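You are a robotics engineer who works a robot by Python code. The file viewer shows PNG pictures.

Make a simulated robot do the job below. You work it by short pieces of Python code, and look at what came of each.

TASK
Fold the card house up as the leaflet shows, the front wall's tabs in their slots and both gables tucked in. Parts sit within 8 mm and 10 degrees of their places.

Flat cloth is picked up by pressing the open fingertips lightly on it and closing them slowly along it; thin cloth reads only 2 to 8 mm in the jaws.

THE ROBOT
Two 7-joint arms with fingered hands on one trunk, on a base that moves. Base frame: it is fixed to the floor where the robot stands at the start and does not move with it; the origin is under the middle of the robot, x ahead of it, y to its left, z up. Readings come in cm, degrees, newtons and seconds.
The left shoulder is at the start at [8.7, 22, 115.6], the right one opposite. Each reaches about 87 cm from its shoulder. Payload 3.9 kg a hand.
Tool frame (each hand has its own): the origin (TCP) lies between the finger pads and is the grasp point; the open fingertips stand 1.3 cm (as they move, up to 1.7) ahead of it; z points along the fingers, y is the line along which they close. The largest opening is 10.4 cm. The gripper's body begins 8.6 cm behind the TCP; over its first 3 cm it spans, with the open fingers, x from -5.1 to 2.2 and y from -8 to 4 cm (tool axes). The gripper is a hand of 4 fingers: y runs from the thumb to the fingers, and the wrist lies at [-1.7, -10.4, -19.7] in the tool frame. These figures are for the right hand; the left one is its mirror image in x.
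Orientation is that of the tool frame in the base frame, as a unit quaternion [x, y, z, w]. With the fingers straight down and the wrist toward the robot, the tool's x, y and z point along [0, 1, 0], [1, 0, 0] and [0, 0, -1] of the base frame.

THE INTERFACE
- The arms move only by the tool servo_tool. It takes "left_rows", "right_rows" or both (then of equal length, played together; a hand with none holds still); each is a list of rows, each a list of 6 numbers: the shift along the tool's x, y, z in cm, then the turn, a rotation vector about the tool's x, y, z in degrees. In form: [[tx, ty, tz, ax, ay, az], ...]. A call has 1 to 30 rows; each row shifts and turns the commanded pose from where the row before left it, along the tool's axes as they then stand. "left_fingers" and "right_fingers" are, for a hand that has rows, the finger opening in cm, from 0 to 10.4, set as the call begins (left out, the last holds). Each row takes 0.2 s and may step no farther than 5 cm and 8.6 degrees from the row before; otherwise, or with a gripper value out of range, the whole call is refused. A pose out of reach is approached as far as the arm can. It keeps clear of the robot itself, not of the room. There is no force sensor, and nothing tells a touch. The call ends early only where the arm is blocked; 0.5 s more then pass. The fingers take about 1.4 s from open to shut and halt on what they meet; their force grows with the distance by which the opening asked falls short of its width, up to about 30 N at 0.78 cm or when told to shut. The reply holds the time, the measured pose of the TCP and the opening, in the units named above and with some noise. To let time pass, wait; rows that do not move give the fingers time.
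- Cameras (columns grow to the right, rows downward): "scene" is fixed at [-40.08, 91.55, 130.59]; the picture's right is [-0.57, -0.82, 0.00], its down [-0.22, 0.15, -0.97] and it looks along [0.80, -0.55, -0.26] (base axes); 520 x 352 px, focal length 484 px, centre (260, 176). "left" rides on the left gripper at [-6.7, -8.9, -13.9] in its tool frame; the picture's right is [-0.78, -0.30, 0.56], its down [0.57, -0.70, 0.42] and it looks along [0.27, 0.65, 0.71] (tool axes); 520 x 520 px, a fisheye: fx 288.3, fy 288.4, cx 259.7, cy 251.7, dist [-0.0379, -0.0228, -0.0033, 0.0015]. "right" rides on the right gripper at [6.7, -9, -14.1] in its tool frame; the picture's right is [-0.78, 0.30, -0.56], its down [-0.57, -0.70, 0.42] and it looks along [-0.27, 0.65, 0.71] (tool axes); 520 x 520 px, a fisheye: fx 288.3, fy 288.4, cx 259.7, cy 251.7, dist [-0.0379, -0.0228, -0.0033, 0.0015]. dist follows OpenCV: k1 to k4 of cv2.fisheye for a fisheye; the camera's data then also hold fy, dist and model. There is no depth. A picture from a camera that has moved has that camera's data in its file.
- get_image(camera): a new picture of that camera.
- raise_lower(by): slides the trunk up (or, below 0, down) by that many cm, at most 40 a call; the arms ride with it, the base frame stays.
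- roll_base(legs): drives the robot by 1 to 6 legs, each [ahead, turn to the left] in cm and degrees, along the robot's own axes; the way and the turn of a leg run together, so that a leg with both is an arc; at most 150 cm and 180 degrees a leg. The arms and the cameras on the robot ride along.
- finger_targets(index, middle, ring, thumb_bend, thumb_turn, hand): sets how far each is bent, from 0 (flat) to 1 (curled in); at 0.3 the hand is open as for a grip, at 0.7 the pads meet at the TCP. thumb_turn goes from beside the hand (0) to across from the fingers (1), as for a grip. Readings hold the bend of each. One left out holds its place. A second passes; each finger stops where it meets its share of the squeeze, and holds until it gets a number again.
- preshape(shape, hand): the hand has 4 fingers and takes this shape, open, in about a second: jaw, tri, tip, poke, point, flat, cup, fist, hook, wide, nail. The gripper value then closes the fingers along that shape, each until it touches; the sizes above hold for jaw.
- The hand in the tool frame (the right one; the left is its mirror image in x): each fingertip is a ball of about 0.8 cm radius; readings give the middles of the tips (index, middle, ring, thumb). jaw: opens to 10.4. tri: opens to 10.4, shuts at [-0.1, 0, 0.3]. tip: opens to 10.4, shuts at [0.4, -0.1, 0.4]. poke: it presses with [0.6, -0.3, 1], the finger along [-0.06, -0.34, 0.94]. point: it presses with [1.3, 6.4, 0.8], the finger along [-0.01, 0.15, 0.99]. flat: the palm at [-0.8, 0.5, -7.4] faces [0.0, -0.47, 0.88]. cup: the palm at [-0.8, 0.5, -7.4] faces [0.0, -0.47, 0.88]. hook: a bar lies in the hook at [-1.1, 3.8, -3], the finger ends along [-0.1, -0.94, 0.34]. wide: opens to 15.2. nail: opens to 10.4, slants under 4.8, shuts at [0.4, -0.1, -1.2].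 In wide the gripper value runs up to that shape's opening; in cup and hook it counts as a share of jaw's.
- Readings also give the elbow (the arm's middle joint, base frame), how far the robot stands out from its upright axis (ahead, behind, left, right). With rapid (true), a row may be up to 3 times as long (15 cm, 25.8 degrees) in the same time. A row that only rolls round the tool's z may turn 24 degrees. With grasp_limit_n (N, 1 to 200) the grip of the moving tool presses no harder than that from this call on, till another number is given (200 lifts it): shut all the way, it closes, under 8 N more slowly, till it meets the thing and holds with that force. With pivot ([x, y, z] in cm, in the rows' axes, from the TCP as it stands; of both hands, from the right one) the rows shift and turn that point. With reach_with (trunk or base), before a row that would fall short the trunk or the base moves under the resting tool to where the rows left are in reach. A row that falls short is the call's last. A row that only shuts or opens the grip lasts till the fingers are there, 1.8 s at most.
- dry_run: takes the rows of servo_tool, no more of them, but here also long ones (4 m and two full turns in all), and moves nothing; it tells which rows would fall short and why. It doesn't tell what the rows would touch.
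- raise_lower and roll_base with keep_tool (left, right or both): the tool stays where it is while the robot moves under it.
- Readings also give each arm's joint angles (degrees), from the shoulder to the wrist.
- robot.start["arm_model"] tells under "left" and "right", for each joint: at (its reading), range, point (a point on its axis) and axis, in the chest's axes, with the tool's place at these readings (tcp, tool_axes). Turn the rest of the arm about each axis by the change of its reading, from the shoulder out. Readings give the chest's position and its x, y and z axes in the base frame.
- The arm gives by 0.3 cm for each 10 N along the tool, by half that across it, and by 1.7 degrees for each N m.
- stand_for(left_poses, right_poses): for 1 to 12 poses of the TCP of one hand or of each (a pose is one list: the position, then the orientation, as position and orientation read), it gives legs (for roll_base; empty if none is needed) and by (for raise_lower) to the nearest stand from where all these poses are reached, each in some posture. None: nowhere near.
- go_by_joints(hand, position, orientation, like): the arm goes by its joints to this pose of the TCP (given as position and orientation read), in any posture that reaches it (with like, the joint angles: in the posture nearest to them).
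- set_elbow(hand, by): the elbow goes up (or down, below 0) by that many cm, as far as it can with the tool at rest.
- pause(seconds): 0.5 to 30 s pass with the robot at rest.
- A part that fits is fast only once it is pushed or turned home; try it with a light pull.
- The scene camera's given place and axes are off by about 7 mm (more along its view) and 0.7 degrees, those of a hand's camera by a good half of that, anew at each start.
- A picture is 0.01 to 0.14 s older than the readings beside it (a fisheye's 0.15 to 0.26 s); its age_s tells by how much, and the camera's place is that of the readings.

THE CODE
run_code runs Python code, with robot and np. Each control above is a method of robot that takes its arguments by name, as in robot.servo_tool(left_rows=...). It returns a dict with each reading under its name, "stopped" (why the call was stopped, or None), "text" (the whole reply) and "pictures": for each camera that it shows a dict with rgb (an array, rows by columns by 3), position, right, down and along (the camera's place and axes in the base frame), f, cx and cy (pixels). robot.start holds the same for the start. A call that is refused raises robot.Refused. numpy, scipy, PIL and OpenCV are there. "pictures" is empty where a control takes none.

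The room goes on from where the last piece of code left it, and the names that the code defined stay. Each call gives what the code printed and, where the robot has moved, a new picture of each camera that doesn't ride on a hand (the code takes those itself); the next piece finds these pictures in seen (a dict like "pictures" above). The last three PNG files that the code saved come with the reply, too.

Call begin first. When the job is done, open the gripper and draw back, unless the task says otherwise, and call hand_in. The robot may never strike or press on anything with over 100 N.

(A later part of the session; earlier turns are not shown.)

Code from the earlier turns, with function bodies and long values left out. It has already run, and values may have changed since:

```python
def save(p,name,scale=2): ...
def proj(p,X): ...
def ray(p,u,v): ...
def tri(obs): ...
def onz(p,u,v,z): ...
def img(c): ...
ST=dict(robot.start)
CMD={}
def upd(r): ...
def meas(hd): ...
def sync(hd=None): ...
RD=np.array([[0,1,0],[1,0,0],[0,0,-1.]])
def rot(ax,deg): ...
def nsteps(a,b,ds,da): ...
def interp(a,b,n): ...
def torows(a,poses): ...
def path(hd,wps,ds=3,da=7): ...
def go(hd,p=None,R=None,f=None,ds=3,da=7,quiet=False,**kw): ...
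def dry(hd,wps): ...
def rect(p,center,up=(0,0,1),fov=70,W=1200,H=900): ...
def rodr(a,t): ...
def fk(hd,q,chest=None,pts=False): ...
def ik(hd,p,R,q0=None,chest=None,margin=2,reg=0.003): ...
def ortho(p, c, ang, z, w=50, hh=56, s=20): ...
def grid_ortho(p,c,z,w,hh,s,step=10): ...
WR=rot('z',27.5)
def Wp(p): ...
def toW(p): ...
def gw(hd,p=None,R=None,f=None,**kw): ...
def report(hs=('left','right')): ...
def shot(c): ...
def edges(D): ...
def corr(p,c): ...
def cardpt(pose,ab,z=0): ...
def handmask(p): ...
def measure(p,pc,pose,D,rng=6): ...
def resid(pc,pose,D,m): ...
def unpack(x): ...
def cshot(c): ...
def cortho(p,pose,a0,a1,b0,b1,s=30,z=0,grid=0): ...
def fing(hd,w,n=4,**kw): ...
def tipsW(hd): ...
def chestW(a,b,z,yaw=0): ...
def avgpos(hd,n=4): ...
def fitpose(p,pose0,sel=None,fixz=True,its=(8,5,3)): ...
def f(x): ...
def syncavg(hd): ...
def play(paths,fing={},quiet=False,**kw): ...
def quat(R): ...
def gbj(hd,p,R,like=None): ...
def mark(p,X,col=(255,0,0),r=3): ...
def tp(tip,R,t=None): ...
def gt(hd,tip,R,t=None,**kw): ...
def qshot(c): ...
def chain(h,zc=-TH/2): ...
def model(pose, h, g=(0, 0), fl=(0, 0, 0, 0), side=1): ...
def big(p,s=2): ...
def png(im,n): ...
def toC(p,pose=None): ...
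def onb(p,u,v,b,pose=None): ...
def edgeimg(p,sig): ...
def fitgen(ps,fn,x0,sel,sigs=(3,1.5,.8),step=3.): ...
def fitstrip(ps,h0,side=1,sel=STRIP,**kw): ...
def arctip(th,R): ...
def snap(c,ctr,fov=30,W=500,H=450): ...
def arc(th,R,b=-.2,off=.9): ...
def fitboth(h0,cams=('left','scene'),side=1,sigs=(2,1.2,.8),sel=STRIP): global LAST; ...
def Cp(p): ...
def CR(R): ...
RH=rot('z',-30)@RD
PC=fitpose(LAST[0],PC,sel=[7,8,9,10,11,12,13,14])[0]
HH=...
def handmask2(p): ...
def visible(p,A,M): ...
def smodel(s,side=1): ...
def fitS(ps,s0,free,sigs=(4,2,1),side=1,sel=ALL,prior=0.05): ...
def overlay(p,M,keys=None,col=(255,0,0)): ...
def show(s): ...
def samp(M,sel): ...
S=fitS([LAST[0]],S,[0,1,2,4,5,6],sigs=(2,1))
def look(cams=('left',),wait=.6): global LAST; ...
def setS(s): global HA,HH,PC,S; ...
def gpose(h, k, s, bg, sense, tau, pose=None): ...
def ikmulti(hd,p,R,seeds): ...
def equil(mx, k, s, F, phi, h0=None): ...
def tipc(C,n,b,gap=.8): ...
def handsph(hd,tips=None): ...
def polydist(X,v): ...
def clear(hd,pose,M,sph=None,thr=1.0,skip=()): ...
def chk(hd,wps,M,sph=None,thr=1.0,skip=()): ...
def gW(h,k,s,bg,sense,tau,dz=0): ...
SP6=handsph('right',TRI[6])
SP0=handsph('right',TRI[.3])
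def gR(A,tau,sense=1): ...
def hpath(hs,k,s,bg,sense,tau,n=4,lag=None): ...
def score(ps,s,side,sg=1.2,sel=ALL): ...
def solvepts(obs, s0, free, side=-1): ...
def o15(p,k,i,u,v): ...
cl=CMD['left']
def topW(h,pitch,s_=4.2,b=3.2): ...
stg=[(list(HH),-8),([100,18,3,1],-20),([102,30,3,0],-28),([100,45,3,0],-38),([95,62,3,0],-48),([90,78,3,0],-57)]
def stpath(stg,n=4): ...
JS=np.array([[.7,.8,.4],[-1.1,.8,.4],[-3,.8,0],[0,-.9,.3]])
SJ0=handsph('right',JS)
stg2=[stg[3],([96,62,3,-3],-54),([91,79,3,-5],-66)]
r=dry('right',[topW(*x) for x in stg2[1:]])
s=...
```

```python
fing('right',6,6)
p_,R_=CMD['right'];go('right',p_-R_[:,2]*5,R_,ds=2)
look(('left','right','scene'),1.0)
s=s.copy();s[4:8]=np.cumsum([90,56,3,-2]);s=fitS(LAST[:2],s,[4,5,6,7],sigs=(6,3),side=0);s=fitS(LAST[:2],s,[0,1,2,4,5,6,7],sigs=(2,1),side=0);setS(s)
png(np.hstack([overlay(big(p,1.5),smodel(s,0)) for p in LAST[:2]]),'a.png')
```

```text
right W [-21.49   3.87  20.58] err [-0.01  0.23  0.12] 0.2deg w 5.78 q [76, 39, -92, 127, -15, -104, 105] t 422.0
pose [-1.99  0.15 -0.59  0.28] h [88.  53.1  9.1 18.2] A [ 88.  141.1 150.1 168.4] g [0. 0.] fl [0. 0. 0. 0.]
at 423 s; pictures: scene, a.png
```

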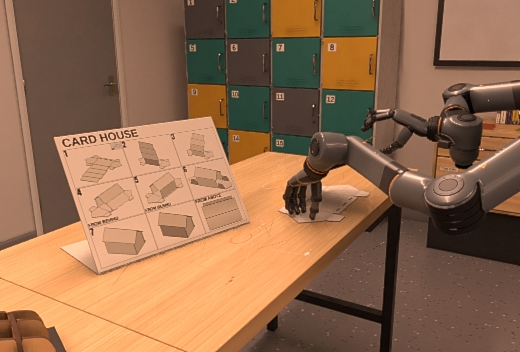

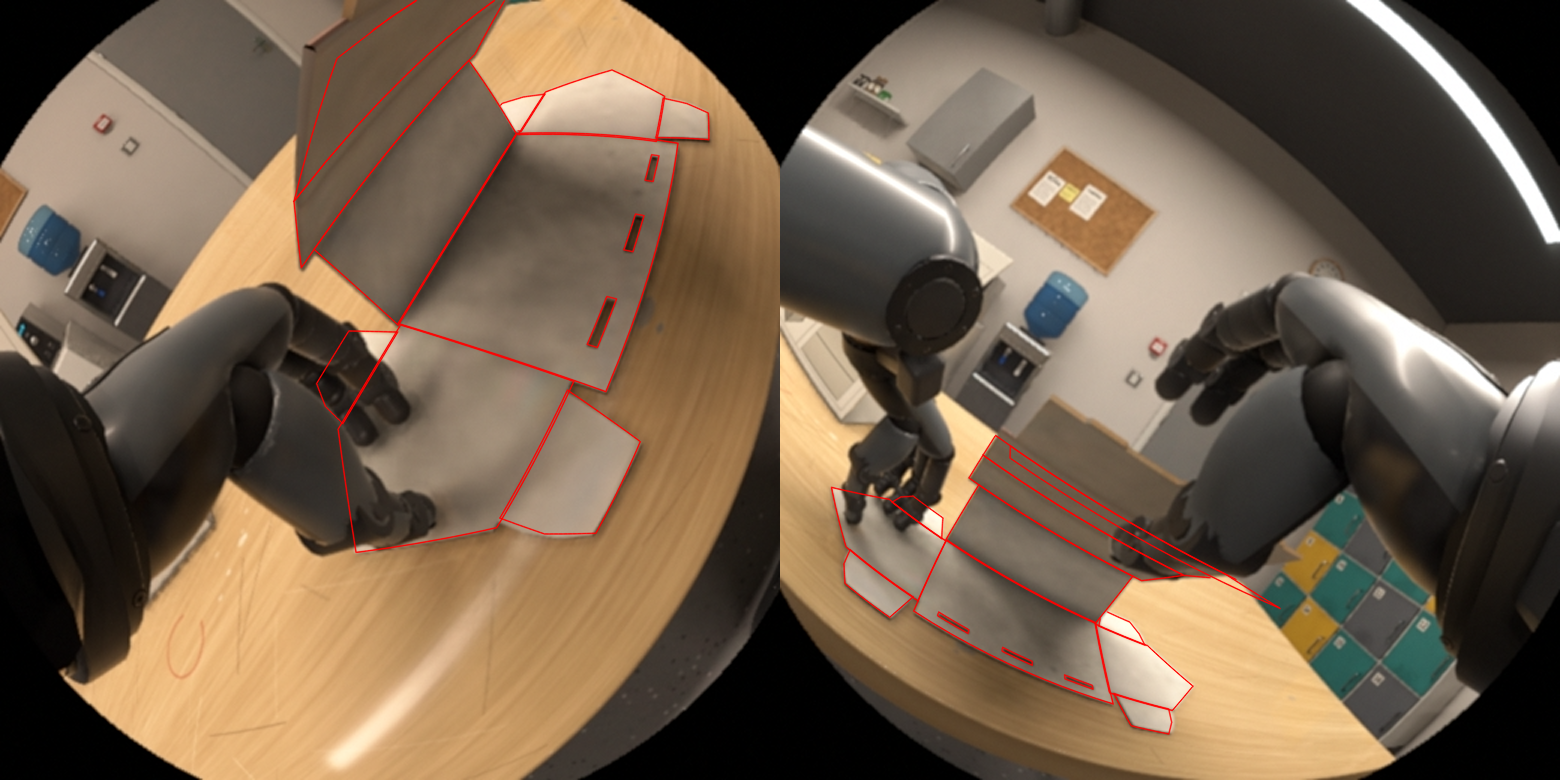

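```python
s=S.copy();s[4:8]=np.cumsum([88,53,2,-3]);setS(s)
fv=lambda th:(np.maximum(th,1e-3)/125)**.2
def ang(M,mx):
    if M>fv(mx): return 125*min(M,1.03)**5
    return .67*mx+.33*mx*M/fv(mx)
def state(h3,Mg,M1,mx,sg=3.6):
    h=np.array([88,53,h3,2.])
    for it in range(300):
        P,A=chain(h,.15);a=np.radians(A[3]);G=P[3]+sg*np.array([np.cos(a),np.sin(a)])
        D=np.c_[-(G-P[:4])[:,1],(G-P[:4])[:,0]]  # M_i = Mg + D_i.F
        F=np.linalg.solve(D[[0,2]],np.array([M1,fv(h3)])-Mg);M=Mg+D@F
        hn=np.array([ang(M[0],130),ang(M[1],80),h3,ang(M[3],mx[3])]);h+=.1*(hn-h)
    return h,M,F,G,P[4]
for h3 in(8,15,25,40,55,70,85,100,110,119):
  print('h3',h3)
  for Mg in ((.3,.5) if h3<70 else (0,.3)):
    for M1 in(.3,0,-.3,-.6):
        h,M,F,G,E=state(h3,Mg,M1,[130,80,4,4]);print('   Mg',Mg,'M1',M1,'h',h.round(),'M',M,'F',F,'E',E.round(1))
```

```text
pose [-1.99  0.15 -0.59  0.28] h [88. 53.  2. -3.] A [ 88. 141. 143. 140.] g [0. 0.] fl [0. 0. 0. 0.]
h3 8
   Mg 0.3 M1 0.3 h [100.  74.   8.   4.] M [0.3  0.69 0.58 0.4 ] F [ 0.06 -0.02] E [-22.1   7.1]
   Mg 0.3 M1 0 h [87. 72.  8.  4.] M [0.   0.65 0.58 0.41] F [ 0.09 -0.04] E [-20.   12.3]
   Mg 0.3 M1 -0.3 h [74. 71.  8.  4.] M [-0.3   0.6   0.58  0.41] F [ 0.11 -0.08] E [-16.6  16.8]
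   Mg 0.3 M1 -0.6 h [62. 70.  8.  4.] M [-0.6   0.56  0.58  0.42] F [ 0.12 -0.13] E [-12.2  20.5]
   Mg 0.5 M1 0.3 h [100.  70.   8.   5.] M [0.3  0.58 0.58 0.54] F [ 0.04 -0.01] E [-22.1   8.1]
   Mg 0.5 M1 0 h [87. 69.  8.  6.] M [0.   0.53 0.58 0.55] F [ 0.07 -0.03] E [-19.7  13.2]
   Mg 0.5 M1 -0.3 h [74. 67.  8.  7.] M [-0.3   0.48  0.58  0.56] F [ 0.1  -0.06] E [-16.1  17.6]
   Mg 0.5 M1 -0.6 h [62. 66.  8.  8.] M [-0.6   0.42  0.58  0.58] F [ 0.11 -0.11] E [-11.5  21.1]
h3 15
   Mg 0.3 M1 0.3 h [100.  75.  15.   4.] M [0.3  0.75 0.65 0.43] F [ 0.07 -0.02] E [-21.9   4.7]
   Mg 0.3 M1 0 h [87. 73. 15.  4.] M [0.   0.68 0.65 0.43] F [ 0.1  -0.04] E [-20.2  10.2]
   Mg 0.3 M1 -0.3 h [74. 71. 15.  4.] M [-0.3   0.61  0.65  0.44] F [ 0.12 -0.07] E [-17.2  15.1]
   Mg 0.3 M1 -0.6 h [62. 69. 15.  4.] M [-0.6   0.54  0.65  0.45] F [ 0.12 -0.12] E [-13.1  19.2]
   Mg 0.5 M1 0.3 h [100.  72.  15.   7.] M [0.3  0.65 0.65 0.57] F [ 0.05 -0.01] E [-21.9   5.4]
   Mg 0.5 M1 0 h [87. 70. 15.  8.] M [0.   0.57 0.65 0.58] F [ 0.08 -0.02] E [-20.1  10.8]
   Mg 0.5 M1 -0.3 h [74. 68. 15.  9.] M [-0.3   0.49  0.65  0.6 ] F [ 0.1  -0.05] E [-16.9  15.6]
   Mg 0.5 M1 -0.6 h [62. 65. 15. 12.] M [-0.6   0.41  0.65  0.62] F [ 0.11 -0.09] E [-12.6  19.4]
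h3 25
   Mg 0.3 M1 0.3 h [100.  76.  25.   4.] M [0.3  0.78 0.72 0.45] F [ 0.07 -0.01] E [-21.1   2.1]
   Mg 0.3 M1 0 h [87. 73. 25.  4.] M [0.   0.68 0.72 0.46] F [ 0.1  -0.03] E [-20.1   7.7]
   Mg 0.3 M1 -0.3 h [74. 71. 25.  4.] M [-0.3   0.59  0.72  0.46] F [ 0.12 -0.06] E [-17.7  13. ]
   Mg 0.3 M1 -0.6 h [62. 68. 25.  4.] M [-0.6   0.49  0.72  0.47] F [ 0.12 -0.1 ] E [-13.9  17.5]
   Mg 0.5 M1 0.3 h [100.  73.  25.   9.] M [0.3  0.68 0.72 0.6 ] F [ 0.06 -0.  ] E [-21.    2.5]
   Mg 0.5 M1 0 h [87. 70. 25. 11.] M [0.   0.58 0.72 0.61] F [ 0.08 -0.01] E [-19.9   8. ]
   Mg 0.5 M1 -0.3 h [74. 67. 25. 13.] M [-0.3   0.47  0.72  0.63] F [ 0.1  -0.04] E [-17.4  13.1]
   Mg 0.5 M1 -0.6 h [62. 64. 25. 17.] M [-0.6   0.36  0.72  0.67] F [ 0.12 -0.07] E [-13.6  17.1]
h3 40
   Mg 0.3 M1 0.3 h [100.  76.  40.   4.] M [0.3  0.79 0.8  0.47] F [ 0.07 -0.  ] E [-19.2  -1.1]
   Mg 0.3 M1 0 h [87. 72. 40.  4.] M [0.   0.65 0.8  0.48] F [ 0.09 -0.01] E [-19.2   4.5]
   Mg 0.3 M1 -0.3 h [74. 69. 40.  4.] M [-0.3   0.53  0.8   0.48] F [ 0.11 -0.04] E [-17.7   9.9]
   Mg 0.3 M1 -0.6 h [62. 65. 40.  4.] M [-0.6   0.4   0.8   0.49] F [ 0.12 -0.07] E [-14.5  14.8]
   Mg 0.5 M1 0.3 h [100.  74.  40.  12.] M [0.3  0.69 0.8  0.62] F [0.06 0.01] E [-19.  -1.]
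   Mg 0.5 M1 0 h [87. 70. 40. 14.] M [0.   0.56 0.8  0.64] F [0.08 0.  ] E [-18.9   4.4]
   Mg 0.5 M1 -0.3 h [74. 66. 40. 17.] M [-0.3   0.42  0.8   0.67] F [ 0.1  -0.02] E [-17.2   9.5]
   Mg 0.5 M1 -0.6 h [62. 61. 40. 24.] M [-0.6   0.27  0.8   0.72] F [ 0.12 -0.05] E [-14.1  13.5]
h3 55
   Mg 0.3 M1 0.3 h [100.  76.  55.   4.] M [0.3  0.78 0.85 0.49] F [0.07 0.01] E [-16.7  -3.6]
   Mg 0.3 M1 0 h [87. 71. 55.  4.] M [-0.    0.62  0.85  0.5 ] F [ 0.09 -0.  ] E [-17.6   1.6]
   Mg 0.3 M1 -0.3 h [74. 67. 55.  4.] M [-0.3   0.47  0.85  0.5 ] F [ 0.11 -0.02] E [-16.9   6.9]
   Mg 0.3 M1 -0.6 h [62. 63. 55.  4.] M [-0.6   0.32  0.85  0.5 ] F [ 0.12 -0.05] E [-14.6  11.9]
   Mg 0.5 M1 0.3 h [100.  73.  55.  14.] M [0.3  0.69 0.85 0.64] F [0.05 0.02] E [-16.2  -3.5]
   Mg 0.5 M1 0 h [87. 69. 55. 16.] M [-0.    0.53  0.85  0.66] F [0.08 0.02] E [-16.9   1.4]
   Mg 0.5 M1 -0.3 h [74. 64. 55. 20.] M [-0.3   0.37  0.85  0.69] F [0.1 0. ] E [-16.    6.2]
   Mg 0.5 M1 -0.6 h [62. 59. 55. 37.] M [-0.6   0.19  0.85  0.78] F [ 0.12 -0.02] E [-13.1   9.4]
h3 70
   Mg 0 M1 0.3 h [100.  79.  70.   3.] M [0.3  0.9  0.89 0.3 ] F [ 0.09 -0.  ] E [-12.8  -6.1]
   Mg 0 M1 0 h [87. 74. 70.  3.] M [-0.    0.7   0.89  0.31] F [ 0.1  -0.01] E [-14.8  -1.7]
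   Mg 0 M1 -0.3 h [74. 68. 70.  3.] M [-0.3   0.52  0.89  0.31] F [ 0.12 -0.02] E [-15.2   3.3]
   Mg 0 M1 -0.6 h [62. 64. 70.  4.] M [-0.6   0.34  0.89  0.31] F [ 0.13 -0.05] E [-14.1   8.1]
   Mg 0.3 M1 0.3 h [100.  76.  70.   4.] M [0.3  0.76 0.89 0.5 ] F [0.07 0.01] E [-13.6  -5.3]
   Mg 0.3 M1 0 h [87. 70. 70.  4.] M [-0.    0.58  0.89  0.51] F [0.08 0.01] E [-15.2  -0.8]
   Mg 0.3 M1 -0.3 h [74. 65. 70.  4.] M [-0.3   0.41  0.89  0.51] F [ 0.11 -0.  ] E [-15.3   4.1]
   Mg 0.3 M1 -0.6 h [62. 61. 70.  5.] M [-0.6   0.24  0.89  0.52] F [ 0.12 -0.03] E [-13.9   8.8]
h3 85
   Mg 0 M1 0.3 h [100.  80.  85.   3.] M [0.3  0.9  0.93 0.31] F [0.09 0.  ] E [-9.2 -6.9]
   Mg 0 M1 0 h [87. 73. 85.  4.] M [0.   0.67 0.93 0.32] F [0.1 0. ] E [-11.8  -3.3]
   Mg 0 M1 -0.3 h [74. 67. 85.  4.] M [-0.3   0.46  0.93  0.32] F [ 0.11 -0.01] E [-12.9   1. ]
   Mg 0 M1 -0.6 h [62. 61. 85.  4.] M [-0.6   0.27  0.93  0.32] F [ 0.13 -0.03] E [-12.6   5.4]
   Mg 0.3 M1 0.3 h [100.  75.  85.   5.] M [0.3  0.75 0.93 0.51] F [0.06 0.02] E [-10.1  -6.2]
   Mg 0.3 M1 0 h [87. 69. 85.  5.] M [0.   0.54 0.93 0.52] F [0.08 0.02] E [-12.3  -2.5]
   Mg 0.3 M1 -0.3 h [74. 64. 85.  5.] M [-0.3   0.34  0.93  0.53] F [0.1  0.02] E [-13.1   1.7]
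   Mg 0.3 M1 -0.6 h [62. 58. 85.  5.] M [-0.6   0.17  0.93  0.53] F [ 0.12 -0.  ] E [-12.5   6. ]
h3 100
   Mg 0 M1 0.3 h [100.  85. 100.   4.] M [0.3  0.93 0.96 0.32] F [0.09 0.01] E [-4.2 -7. ]
   Mg 0 M1 0 h [ 87.  72. 100.   4.] M [0.   0.64 0.96 0.32] F [0.09 0.01] E [-8.4 -4.2]
   Mg 0 M1 -0.3 h [ 74.  65. 100.   4.] M [-0.3   0.4   0.96  0.33] F [0.11 0.01] E [-10.2  -0.8]
   Mg 0 M1 -0.6 h [ 62.  59. 100.   4.] M [-0.6   0.2   0.96  0.33] F [ 0.13 -0.01] E [-10.5   3. ]
   Mg 0.3 M1 0.3 h [100.  75. 100.   5.] M [0.3  0.73 0.96 0.52] F [0.06 0.03] E [-6.5 -6.2]
   Mg 0.3 M1 0 h [ 87.  68. 100.   5.] M [0.   0.49 0.96 0.53] F [0.07 0.04] E [-9.  -3.5]
   Mg 0.3 M1 -0.3 h [ 74.  62. 100.   6.] M [-0.3   0.27  0.96  0.54] F [0.1  0.04] E [-10.4  -0.1]
   Mg 0.3 M1 -0.6 h [ 62.  56. 100.   6.] M [-0.6   0.08  0.96  0.55] F [0.12 0.02] E [-10.5   3.5]
h3 110
   Mg 0 M1 0.3 h [100. 100. 110.   4.] M [0.3  0.96 0.97 0.32] F [0.09 0.04] E [ 1.5 -5.9]
   Mg 0 M1 0 h [ 87.  72. 110.   4.] M [0.   0.62 0.97 0.33] F [0.09 0.02] E [-6.1 -4.3]
   Mg 0 M1 -0.3 h [ 74.  64. 110.   4.] M [-0.3   0.36  0.97  0.33] F [0.1  0.02] E [-8.1 -1.5]
   Mg 0 M1 -0.6 h [ 62.  58. 110.   4.] M [-0.6   0.14  0.97  0.34] F [0.13 0.01] E [-8.9  1.7]
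   Mg 0.3 M1 0.3 h [100.  75. 110.   5.] M [0.3  0.72 0.97 0.53] F [0.06 0.03] E [-4.1 -5.7]
   Mg 0.3 M1 0 h [ 87.  67. 110.   6.] M [0.   0.45 0.97 0.54] F [0.07 0.05] E [-6.8 -3.7]
   Mg 0.3 M1 -0.3 h [ 74.  60. 110.   6.] M [-0.3   0.22  0.97  0.55] F [0.09 0.06] E [-8.4 -0.9]
   Mg 0.3 M1 -0.6 h [ 62.  54. 110.   7.] M [-0.6   0.02  0.97  0.56] F [0.13 0.05] E [-8.8  2.2]
h3 119
   Mg 0 M1 0.3 h [100. 114. 119.   4.] M [0.3  1.04 0.99 0.32] F [0.1  0.05] E [ 5.  -3.4]
   Mg 0 M1 0 h [ 87.  71. 119.   4.] M [-0.    0.62  0.99  0.33] F [0.09 0.02] E [-3.9 -4.1]
   Mg 0 M1 -0.3 h [ 74.  63. 119.   4.] M [-0.3   0.32  0.99  0.34] F [0.1  0.03] E [-6.2 -2. ]
   Mg 0 M1 -0.6 h [ 62.  56. 119.   4.] M [-0.6   0.08  0.99  0.34] F [0.13 0.03] E [-7.2  0.7]
   Mg 0.3 M1 0.3 h [100.  74. 119.   5.] M [0.3  0.72 0.99 0.53] F [0.06 0.03] E [-2.1 -4.9]
   Mg 0.3 M1 0 h [ 87.  65. 119.   6.] M [-0.    0.4   0.99  0.54] F [0.06 0.06] E [-4.8 -3.5]
   Mg 0.3 M1 -0.3 h [ 74.  58. 119.   7.] M [-0.3   0.16  0.99  0.56] F [0.09 0.08] E [-6.5 -1.3]
   Mg 0.3 M1 -0.6 h [ 62.  52. 119.   8.] M [-0.6  -0.05  0.99  0.57] F [0.13 0.07] E [-7.1  1.2]
at 423 s; pictures: none, as the robot has not moved
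```

```python
cl=CMD['left']
gw('right',[-21,-10,24],rot('y',-30)@RD)
gw('right',[-14,-22,24],rot('z',10)@rot('y',-15)@RD)
r=upd(robot.roll_base(legs=[[7,0]],keep_tool='both'));print(r['stopped'],toW(ST['chest position']));syncavg('left');syncavg('right');report()
go('left',cl[0]+[0,0,-.2],cl[1])
upd(robot.preshape(shape='tri',hand='right'));fing('right',5,5)
def fW(h,lead,s_=3.6,bg=-6.4,tau=22,k=3):
    p,R=gpose(h,k,s_,bg,1,tau);R2=rot(CR(np.eye(3))[:,1],-lead)@R
    return (Wp(p-R2[:,2]*.33),WR@R2)
stg3=[([88,53,2,-3],0),([88,72,10,3],12),([85,72,25,5],14),([78,69,45,6],14),([72,66,65,6],14),([68,63,85,6],14),([65,59,100,6],12),([62,56,119,6],10)]
q=np.array([40,45,-30,90,130,-90,140.])
for h,ld in stg3:
    ps_=fW(h,ld);q,e=ik('right',*ps_,q);P_=fk('right',q,pts=True)[2]
    print(h,q.round(),round(e,2),'elb',toW(P_[3]).round(),'E',chain(h,.15)[0][4],clear('right',ps_,model(PC,h,side=0),SP0,thr=1.5,skip=['front']))
```

```text
right W [-21.3   -9.99  24.07] err [-0.3   0.01  0.07] 0.4deg w 5.78 q [50, 63, -51, 144, 14, -90, 81] t 424.4
right W [-14.01 -21.99  23.95] err [-0.01  0.01 -0.05] 0.4deg w 5.78 q [43, 80, -31, 128, 55, -64, 51] t 426.5
None [-66.58   0.01  31.11]
left W [-7.42 15.25  1.63] err [0. 0. 0.] 0.0deg w 3.47 q [29, 51, -36, 112, 48, -64, 19] t 429.2
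right W [-14.05 -22.    23.95] err [-0. -0.  0.] 0.0deg w 5.78 q [28, 96, -18, 142, 58, -57, 60] t 429.2
left W [-7.37 15.23  1.6 ] err [ 0.11 -0.13  0.9 ] 0.2deg w 3.6 q [29, 51, -36, 111, 48, -64, 19] t 429.9
[88, 53, 2, -3] [  48.   44.  -29.   81.  137. -105.  141.] 0.0 elb [-37. -38.  20.] E [-16.14  20.34] {}
[88, 72, 10, 3] [ 31.  52. -26. 110. 109. -83. 113.] 0.0 elb [-44. -43.  17.] E [-20.19  11.65] {'index-roof2': 1.4}
[85, 72, 25, 5] [ 26.  54. -26. 116.  99. -74. 104.] 0.0 elb [-47. -44.  17.] E [-19.8    8.81] {'index-roof2': 1.3}
[78, 69, 45, 6] [ 24.  53. -26. 117.  92. -67.  97.] 0.0 elb [-47. -44.  16.] E [-17.93   7.27] {'index-roof2': 1.3}
[72, 66, 65, 6] [ 22.  52. -28. 117.  85. -60.  90.] 0.0 elb [-48. -44.  15.] E [-15.61   5.46] {'index-roof2': 1.3}
[68, 63, 85, 6] [ 20.  50. -29. 115.  77. -51.  81.] 0.0 elb [-48. -43.  14.] E [-12.83   3.23] {'index-roof2': 1.3, 'ring-gableR': 1.2, 'ring-table': 1.5}
[65, 59, 100, 6] [ 21.  48. -30. 111.  75. -47.  75.] 0.0 elb [-48. -42.  13.] E [-10.47   2.19] {'index-roof2': 1.4, 'ring-gableR': 0.7, 'ring-table': 0.9}
[62, 56, 119, 6] [ 21.  44. -31. 106.  74. -39.  64.] 0.0 elb [-48. -41.  12.] E [-6.95  0.53] {'middle-floor': 1.1, 'middletip-floor': 1.0, 'palm-gableR': 1.0, 'middle-gableR': 1.2, 'ring-gableR': -0.2, 'palm-table': 1.2, 'middle-table': 1.4, 'middletip-table': 1.4, 'ring-table': 0.1}
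at 433 s; pictures: scene
```

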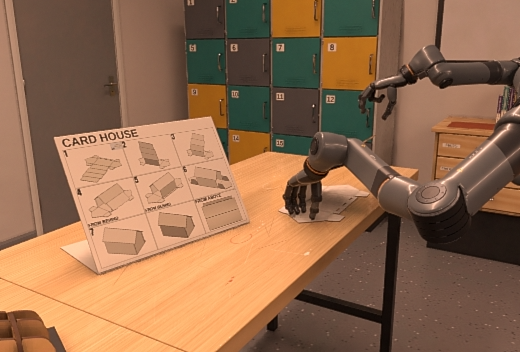

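```python
GS=dict(s_=3.3,bg=-6.4,tau=31)
q=np.array([40,45,-30,90,130,-90,140.])
for h,ld in [stg3[0]]+stg3[-3:]:
    ps_=fW(h,ld,**GS);q,e=ik('right',*ps_,q)
    print(h,q.round(),round(e,2),clear('right',ps_,model(PC,h,side=0),SP0,thr=1.2,skip=['front']))
pg=fW(HH,4,**GS)
wps=[(Wp([-14,-22,22]),WR@gR(235,40)),(Wp([-15,-19,20]),WR@gR(190,31)),(pg[0]-WR@np.array([0,7,0]),pg[1])]
chk('right',wps+[pg],smodel(S,0),SP6,thr=1.5);r=dry('right',wps+[pg])
```

```text
[88, 53, 2, -3] [  51.   38.  -30.   70.  138. -113.  134.] 0.0 {}
[68, 63, 85, 6] [ 26.  50. -31. 113.  77. -59.  79.] 0.0 {'index-roof2': 1.0}
[65, 59, 100, 6] [ 26.  48. -32. 110.  74. -54.  75.] 0.0 {'index-roof2': 1.1}
[62, 56, 119, 6] [ 25.  46. -33. 107.  68. -45.  67.] 0.0 {'index-roof2': 1.2, 'ring-gableR': 0.9, 'ring-table': 1.1}
clear {} ikerr 0.0 [  61.   47.  -50.   70.  150. -106.  122.]
every row is in reach
right fingertips at the last pose, as now bent (base frame): [[55.8, -10.4, 100.1], [55.0, -12.1, 101.1], [60.7, -15.8, 103.6], [59.0, -9.5, 106.0]]
at 433 s; pictures: scene
```

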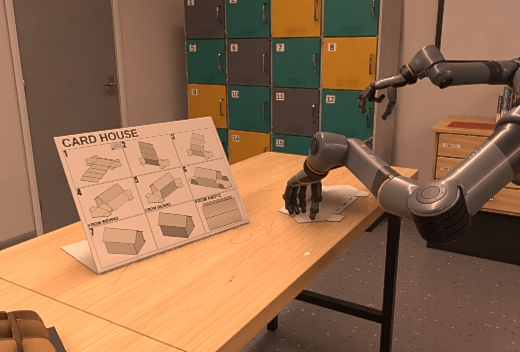

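```python
play({'right':path('right',wps,ds=2.5)})
look(('left','right'),.6)
s=fitS(LAST,S,[0,1,2,4,5,6,7],sigs=(3,1.5,1),side=0);setS(s)
png(np.hstack([overlay(big(p,1.5),smodel(s,0)) for p in LAST[:2]]),'a.png')
```

```text
right W [-15.57 -13.34  18.08] err [-0.22  0.05  0.12] 0.1deg w 5.03 q [55, 50, -39, 69, 146, -115, 123] t 438.8
pose [-1.94  0.03 -0.81  0.28] h [89.3 53.   2.6 -1.9] A [ 89.3 142.3 144.9 143.1] g [0. 0.] fl [0. 0. 0. 0.]
at 439 s; pictures: scene, a.png
```

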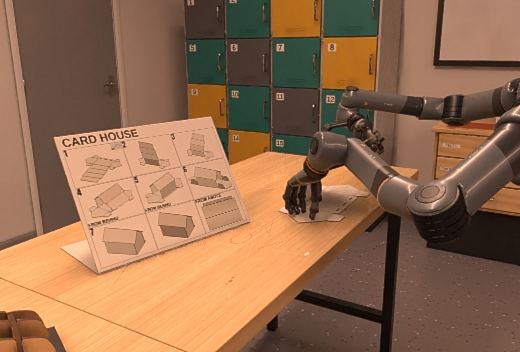

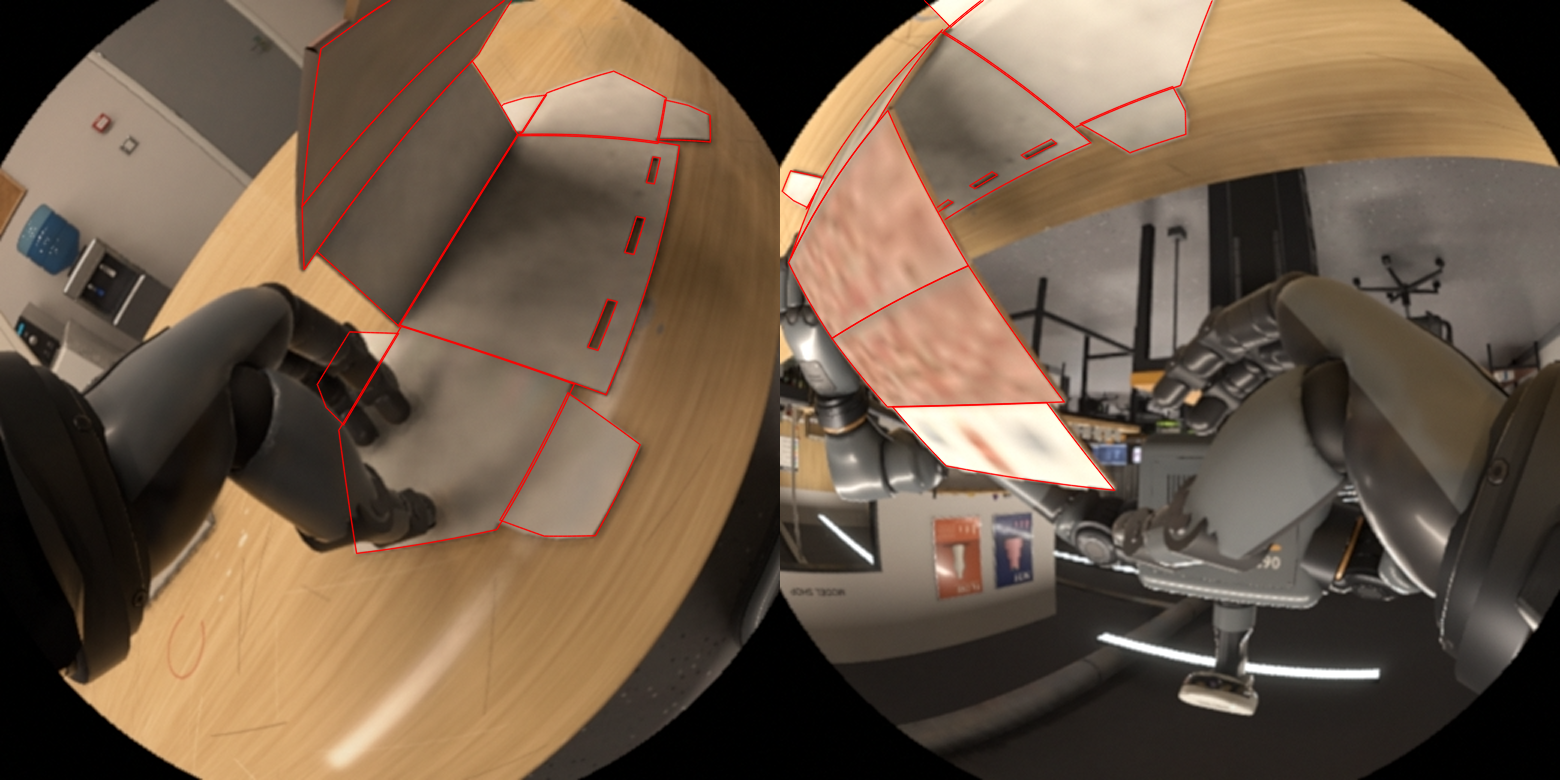

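```python
pg=fW(HH,4,**GS);go('right',*pg,ds=1.5)
fing('right',0,7,grasp_limit_n=30);print(ST['right_fingertips'])
stg3[0]=(list(HH),4)
def fpath(stg,n=4,**kw):
    out=[]
    for (a,pa),(b,pb) in zip(stg[:-1],stg[1:]):
        for u in np.linspace(0,1,n+1)[1:]: out.append(fW(np.array(a)+(np.array(b)-np.array(a))*u,pa+(pb-pa)*u,**kw))
    return path('right',out,ds=2.5,da=8)
play({'right':fpath(stg3[:4],**GS)})
look(('left','right'),.5);print(ST['right_fingertips'])
def fitnow(h,side=-1,pose=True,nm='a.png',s0=None):
    s=(S if s0 is None else s0).copy();s[4:8]=np.cumsum(h)
    if pose: s=fitS(LAST[:1],s,[0,1,2],sigs=(6,3),side=side)
    s=fitS(LAST,s,[4,5,6,7],sigs=(7,4),side=side);s=fitS(LAST,s,[0,1,2,4,5,6,7],sigs=(2,1),side=side);show(s)
    png(np.hstack([overlay(big(p,1.5),smodel(s,side)) for p in LAST[:2]]),nm);return s
s=fitnow([78,69,45,6])
```

```text
right W [-15.94  -6.4   17.57] err [-0.11  0.06  0.06] 0.3deg w 5.03 q [56, 46, -40, 75, 143, -106, 125] t 440.9
[[0.65, 0.57, 0.53], [-1.1, 0.48, 0.22], [-3.01, -0.49, -6.25], [-0.05, -0.71, 0.32]]
right W [-16.71  -6.6    8.66] err [-0.25 -0.15  0.21] 0.4deg w 0.03 q [38, 61, -38, 113, 103, -67, 92] t 448.3
[[0.71, 0.69, 0.5], [-1.05, 0.42, 0.19], [-2.93, -0.42, -6.47], [0.1, -0.74, 0.3]]
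pose [-1.76  0.32 -0.51  0.28] h [70.4 93.5 12.2 16.2] A [ 70.4 163.9 176.1 192.2] g [0. 0.] fl [0. 0. 0. 0.]
at 449 s; pictures: scene, a.png
```

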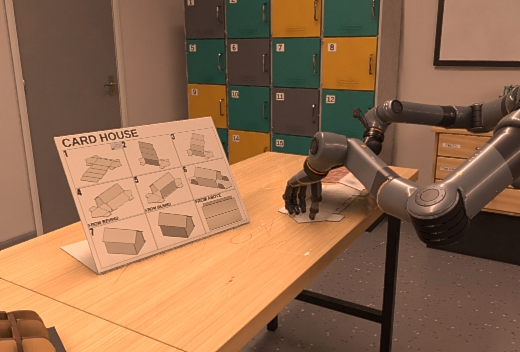

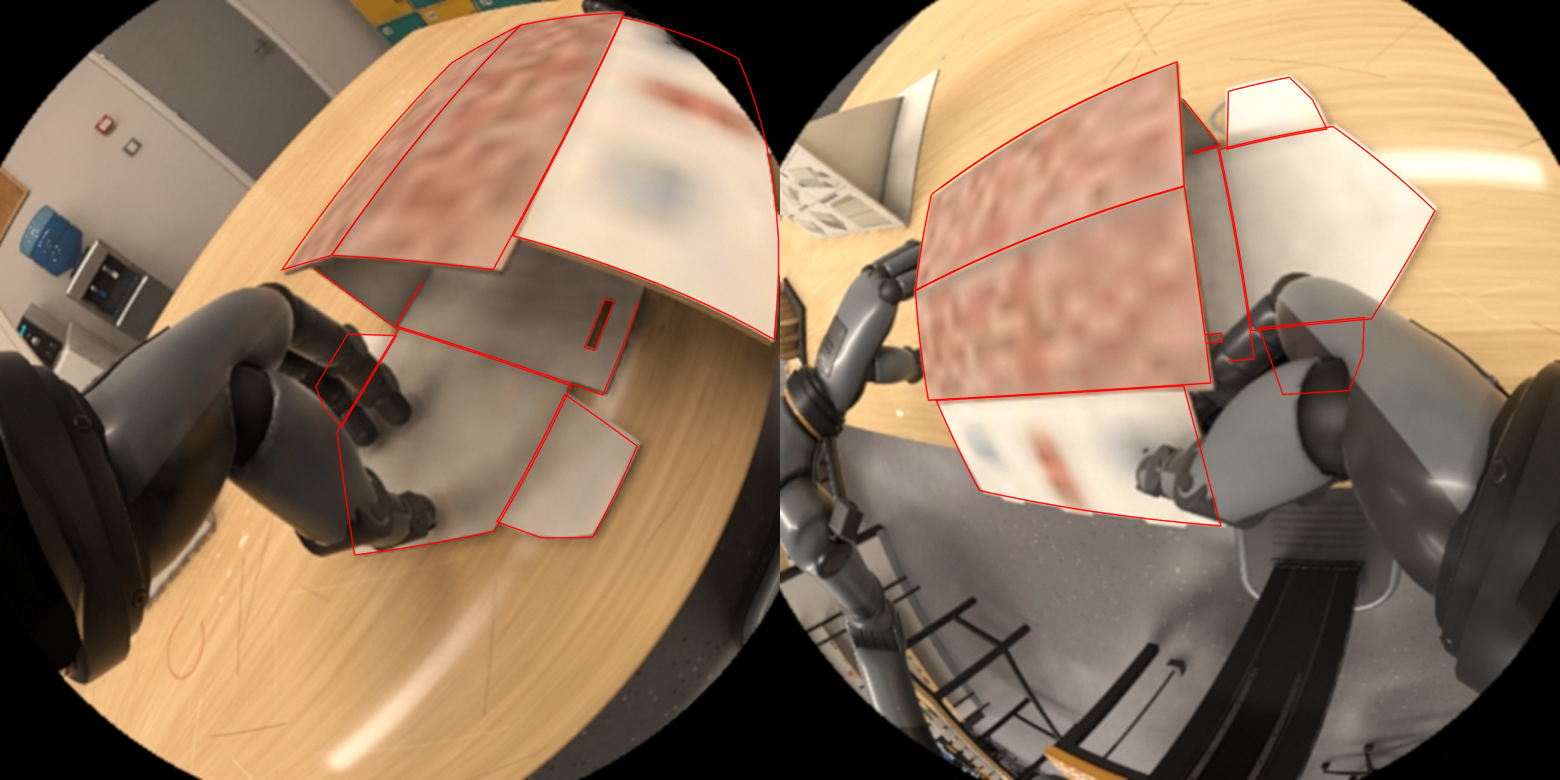

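```python
setS(s)
play({'right':path('right',[fW([80,78,11,14],10,**GS),fW([88,63,8,10],3,**GS)],ds=1.5,da=5)})
pl0=toW(CMD['left'][0]);gw('left',pl0+[0,0,1.3],CR(RH),ds=.5);gw('left',pl0+[0,2,7],CR(RH),ds=1.5)
upd(robot.preshape(shape='tri',hand='left'));fing('left',10.4,5);print(ST['left_fingertips'])
look(('left','right'),.5);s=fitnow([88,63,8,10]);setS(s)
RST=rot('y',4)@rot('z',-84)@RD
tl=np.array(ST['left_fingertips'])@RST.T;print(tl)
wps=[(Wp(Cp([-2,17,16])),WR@CR(rot('z',-60)@RD)),(Wp(Cp([5,8,15])),WR@CR(RST)),(Wp(Cp([4.5,-1.1,12])),WR@CR(RST)),(Wp(Cp([3.2,-1.1,6])),WR@CR(RST))]
chk('left',wps,smodel(S,0),thr=2);r=dry('left',wps)
```

```text
pose [-1.76  0.32 -0.51  0.28] h [70.4 93.5 12.2 16.2] A [ 70.4 163.9 176.1 192.2] g [0. 0.] fl [0. 0. 0. 0.]
right W [-17.5   -6.12  13.81] err [-0.04  0.1   0.04] 0.1deg w 0.03 q [50, 53, -39, 93, 128, -93, 110] t 451.0
left W [-7.34 15.43  1.97] err [ 0.13  0.07 -0.03] 0.2deg w 3.67 q [30, 52, -35, 113, 48, -66, 21] t 452.2
left W [-7.23 17.32  7.57] err [ 0.24 -0.05 -0.13] 0.2deg w 3.65 q [33, 56, -29, 116, 56, -72, 20] t 453.7
[[-1.16, 5.91, 0.21], [1.12, 5.95, 0.46], [2.98, -0.6, -5.39], [0.02, -5.98, 0.12]]
pose [-1.6   0.58 -1.    0.28] h [87.8 68.1  1.9  5.1] A [ 87.8 155.9 157.8 162.9] g [0. 0.] fl [0. 0. 0. 0.]
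pose [-1.6   0.58 -1.    0.28] h [87.8 68.1  1.9  5.1] A [ 87.8 155.9 157.8 162.9] g [0. 0.] fl [0. 0. 0. 0.]
[[-0.55 -6.   -0.17]
 [ 1.7  -5.8  -0.58]
 [ 3.27  0.91  5.17]
 [-0.61  5.95 -0.08]]
clear {'indextip-back': 1.5, 'thumbtip-back': 1.3, 'indextip-roof1': 1.6, 'thumbtip-roof1': 1.5, 'index-back': 1.5, 'index-roof1': 1.5, 'thumb-back': 1.5, 'thumb-roof1': 1.5} ikerr 0.0 [ 71.  18. -37.  49.  84. -81. -50.]
every row is in reach
left fingertips at the last pose, as now bent (base frame): [[72.2, -3.1, 90.7], [74.2, -2.0, 90.4], [72.5, 4.9, 96.1], [66.8, 7.6, 90.9]]
at 456 s; pictures: scene, a.png
```

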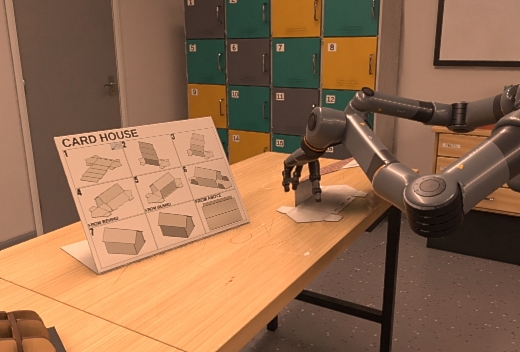

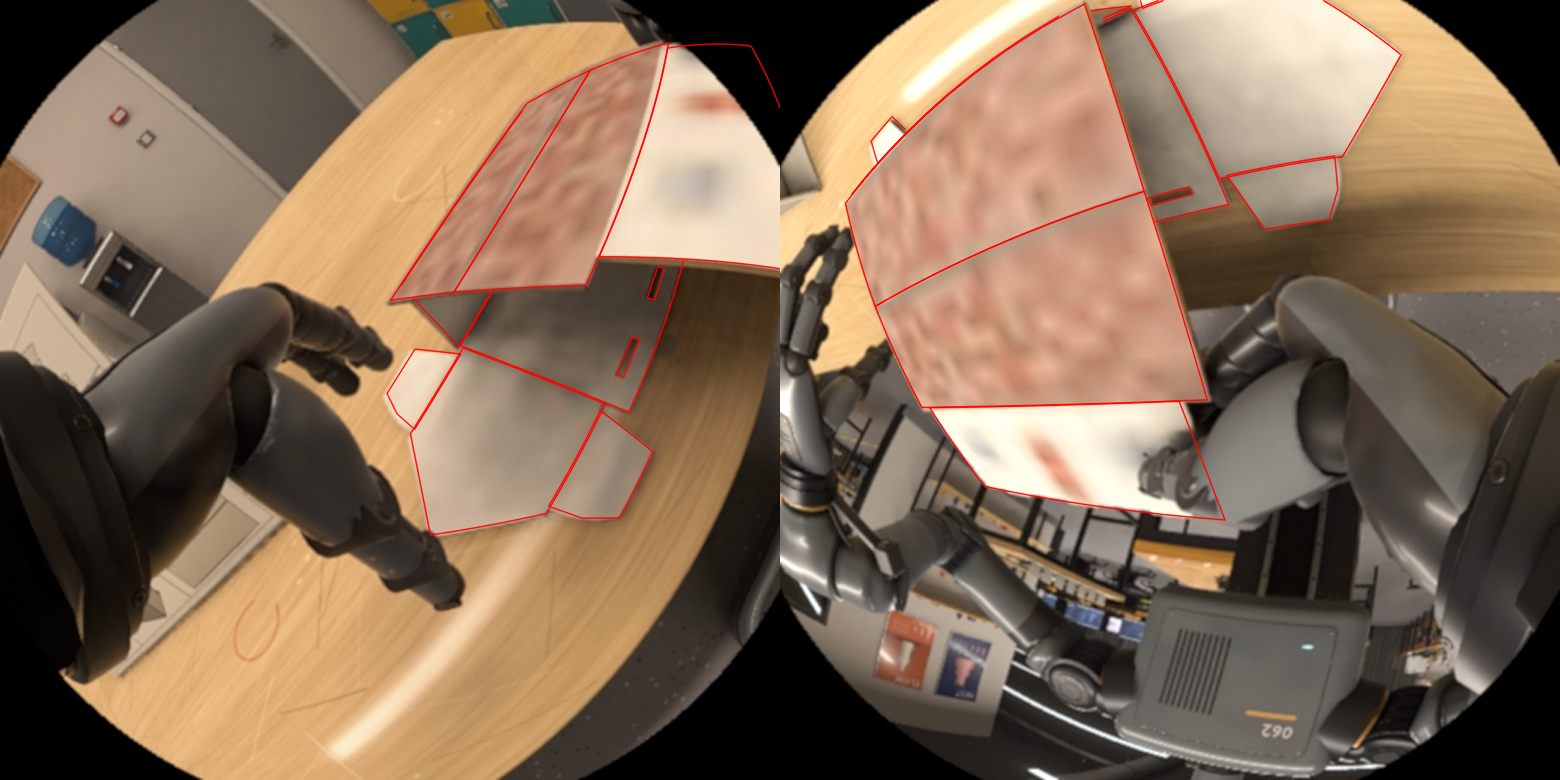

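```python
import inspect
look(('left','right','scene'),wait=.5)
png(np.hstack([overlay(big(p,1.5),smodel(S,-1)) for p in LAST[:2]]),'a.png')
png(rect(LAST[2],Wp([-8,0,6]),fov=22,W=900,H=700)['rgb'] if isinstance(rect(LAST[2],Wp([-8,0,6]),fov=22,W=900,H=700),dict) else rect(LAST[2],Wp([-8,0,6]),fov=22,W=900,H=700),'b.png')
report()
```

```text
left W [-7.23 17.35  7.52] err [ 0.25 -0.02 -0.18] 0.2deg w 9.85 q [33, 56, -29, 116, 56, -72, 20] t 456.7
right W [-17.38  -6.03  13.92] err [0.09 0.19 0.15] 0.2deg w 0.03 q [50, 53, -39, 93, 128, -93, 111] t 456.7
at 457 s; pictures: scene, a.png, b.png
```

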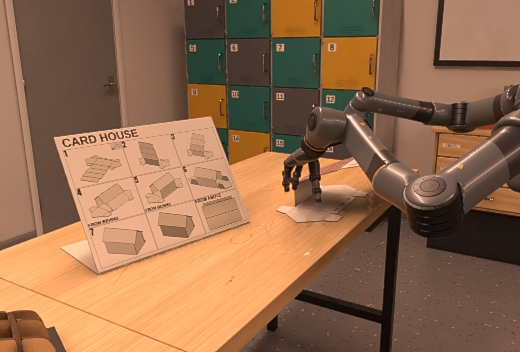

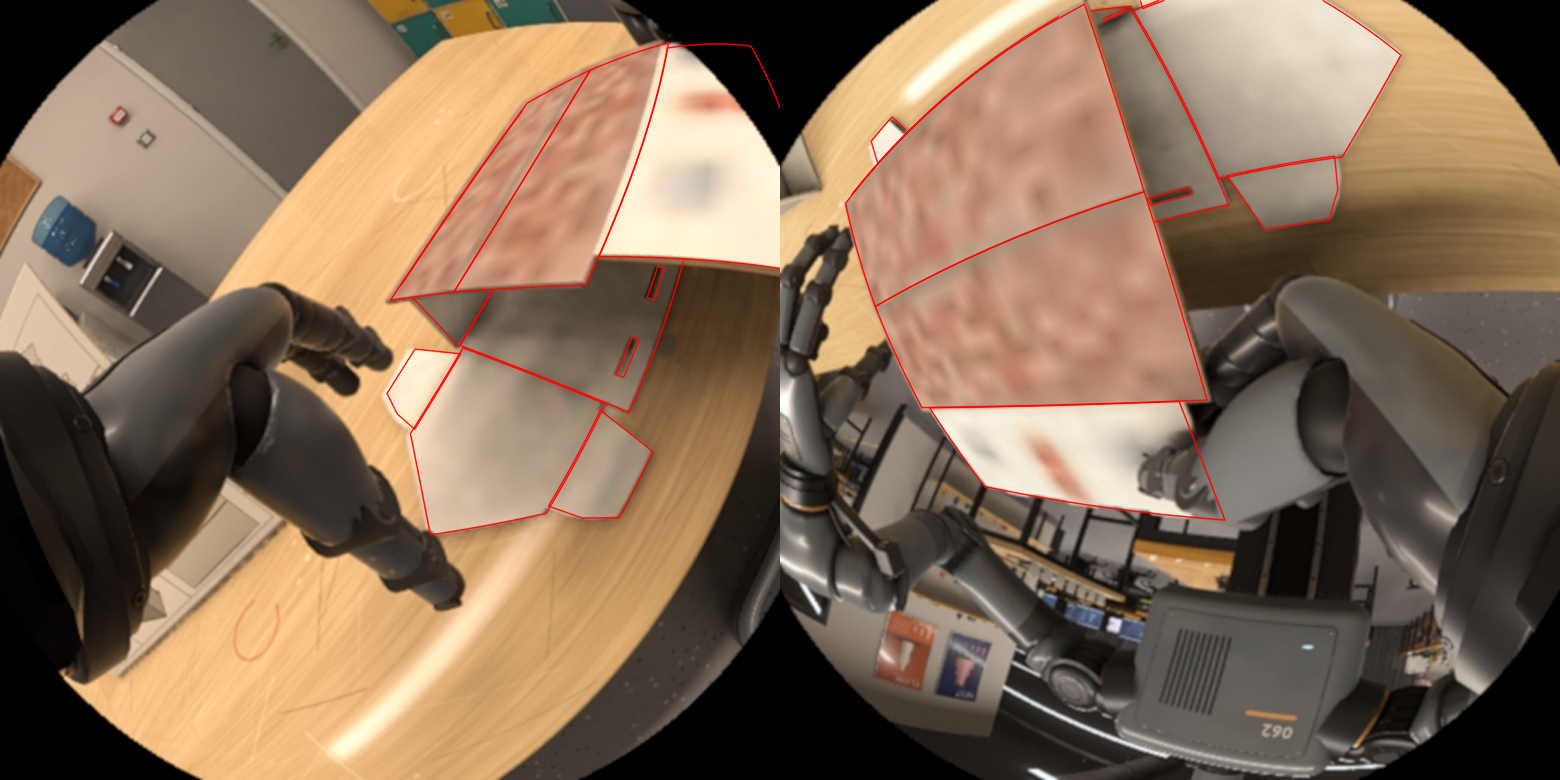

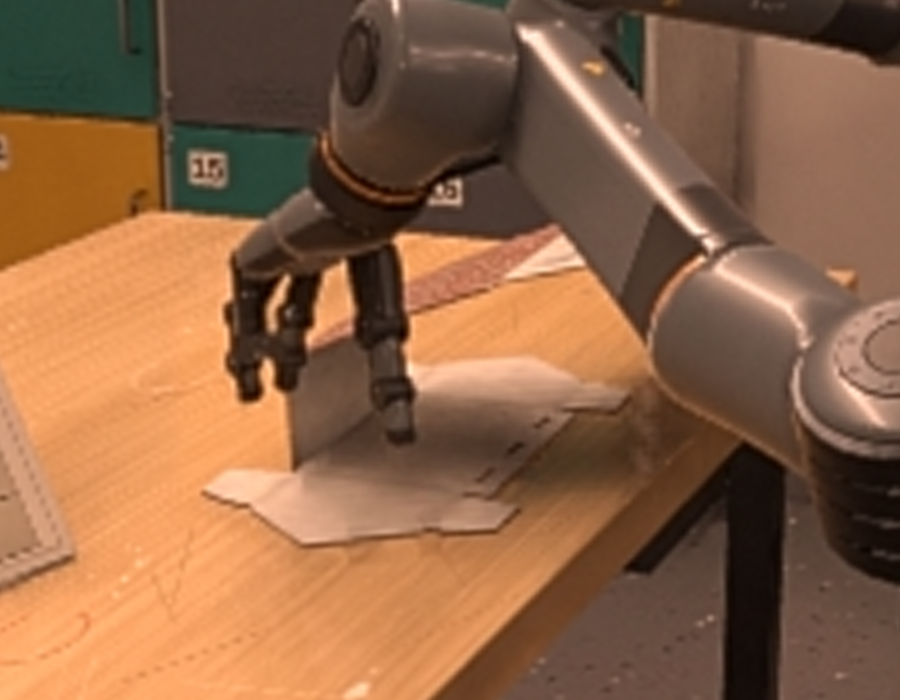

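```python
M=smodel(S,-1)
chk('left',wps,M)
play({'left':path('left',wps)})
look(('left','right'))
png(np.hstack([overlay(big(p,1.5),smodel(S,-1)) for p in LAST[:2]]),'a.png')
print(np.array([toC(t) for t in tipsW('left')]).round(2) if True else 0)
```

```text
clear {} ikerr 0.0 [ 71.  18. -37.  49.  84. -81. -50.]
left W [ 1.74 -0.64  5.75] err [ 0.16 -0.07 -0.25] 0.4deg w 9.81 q [72, 19, -40, 48, 87, -80, -50] t 460.4
[[ 2.79 -7.18  5.3 ]
 [ 5.04 -6.98  4.88]
 [ 6.63 -0.28 10.64]
 [ 2.72  4.76  5.41]]
at 461 s; pictures: scene, a.png
```

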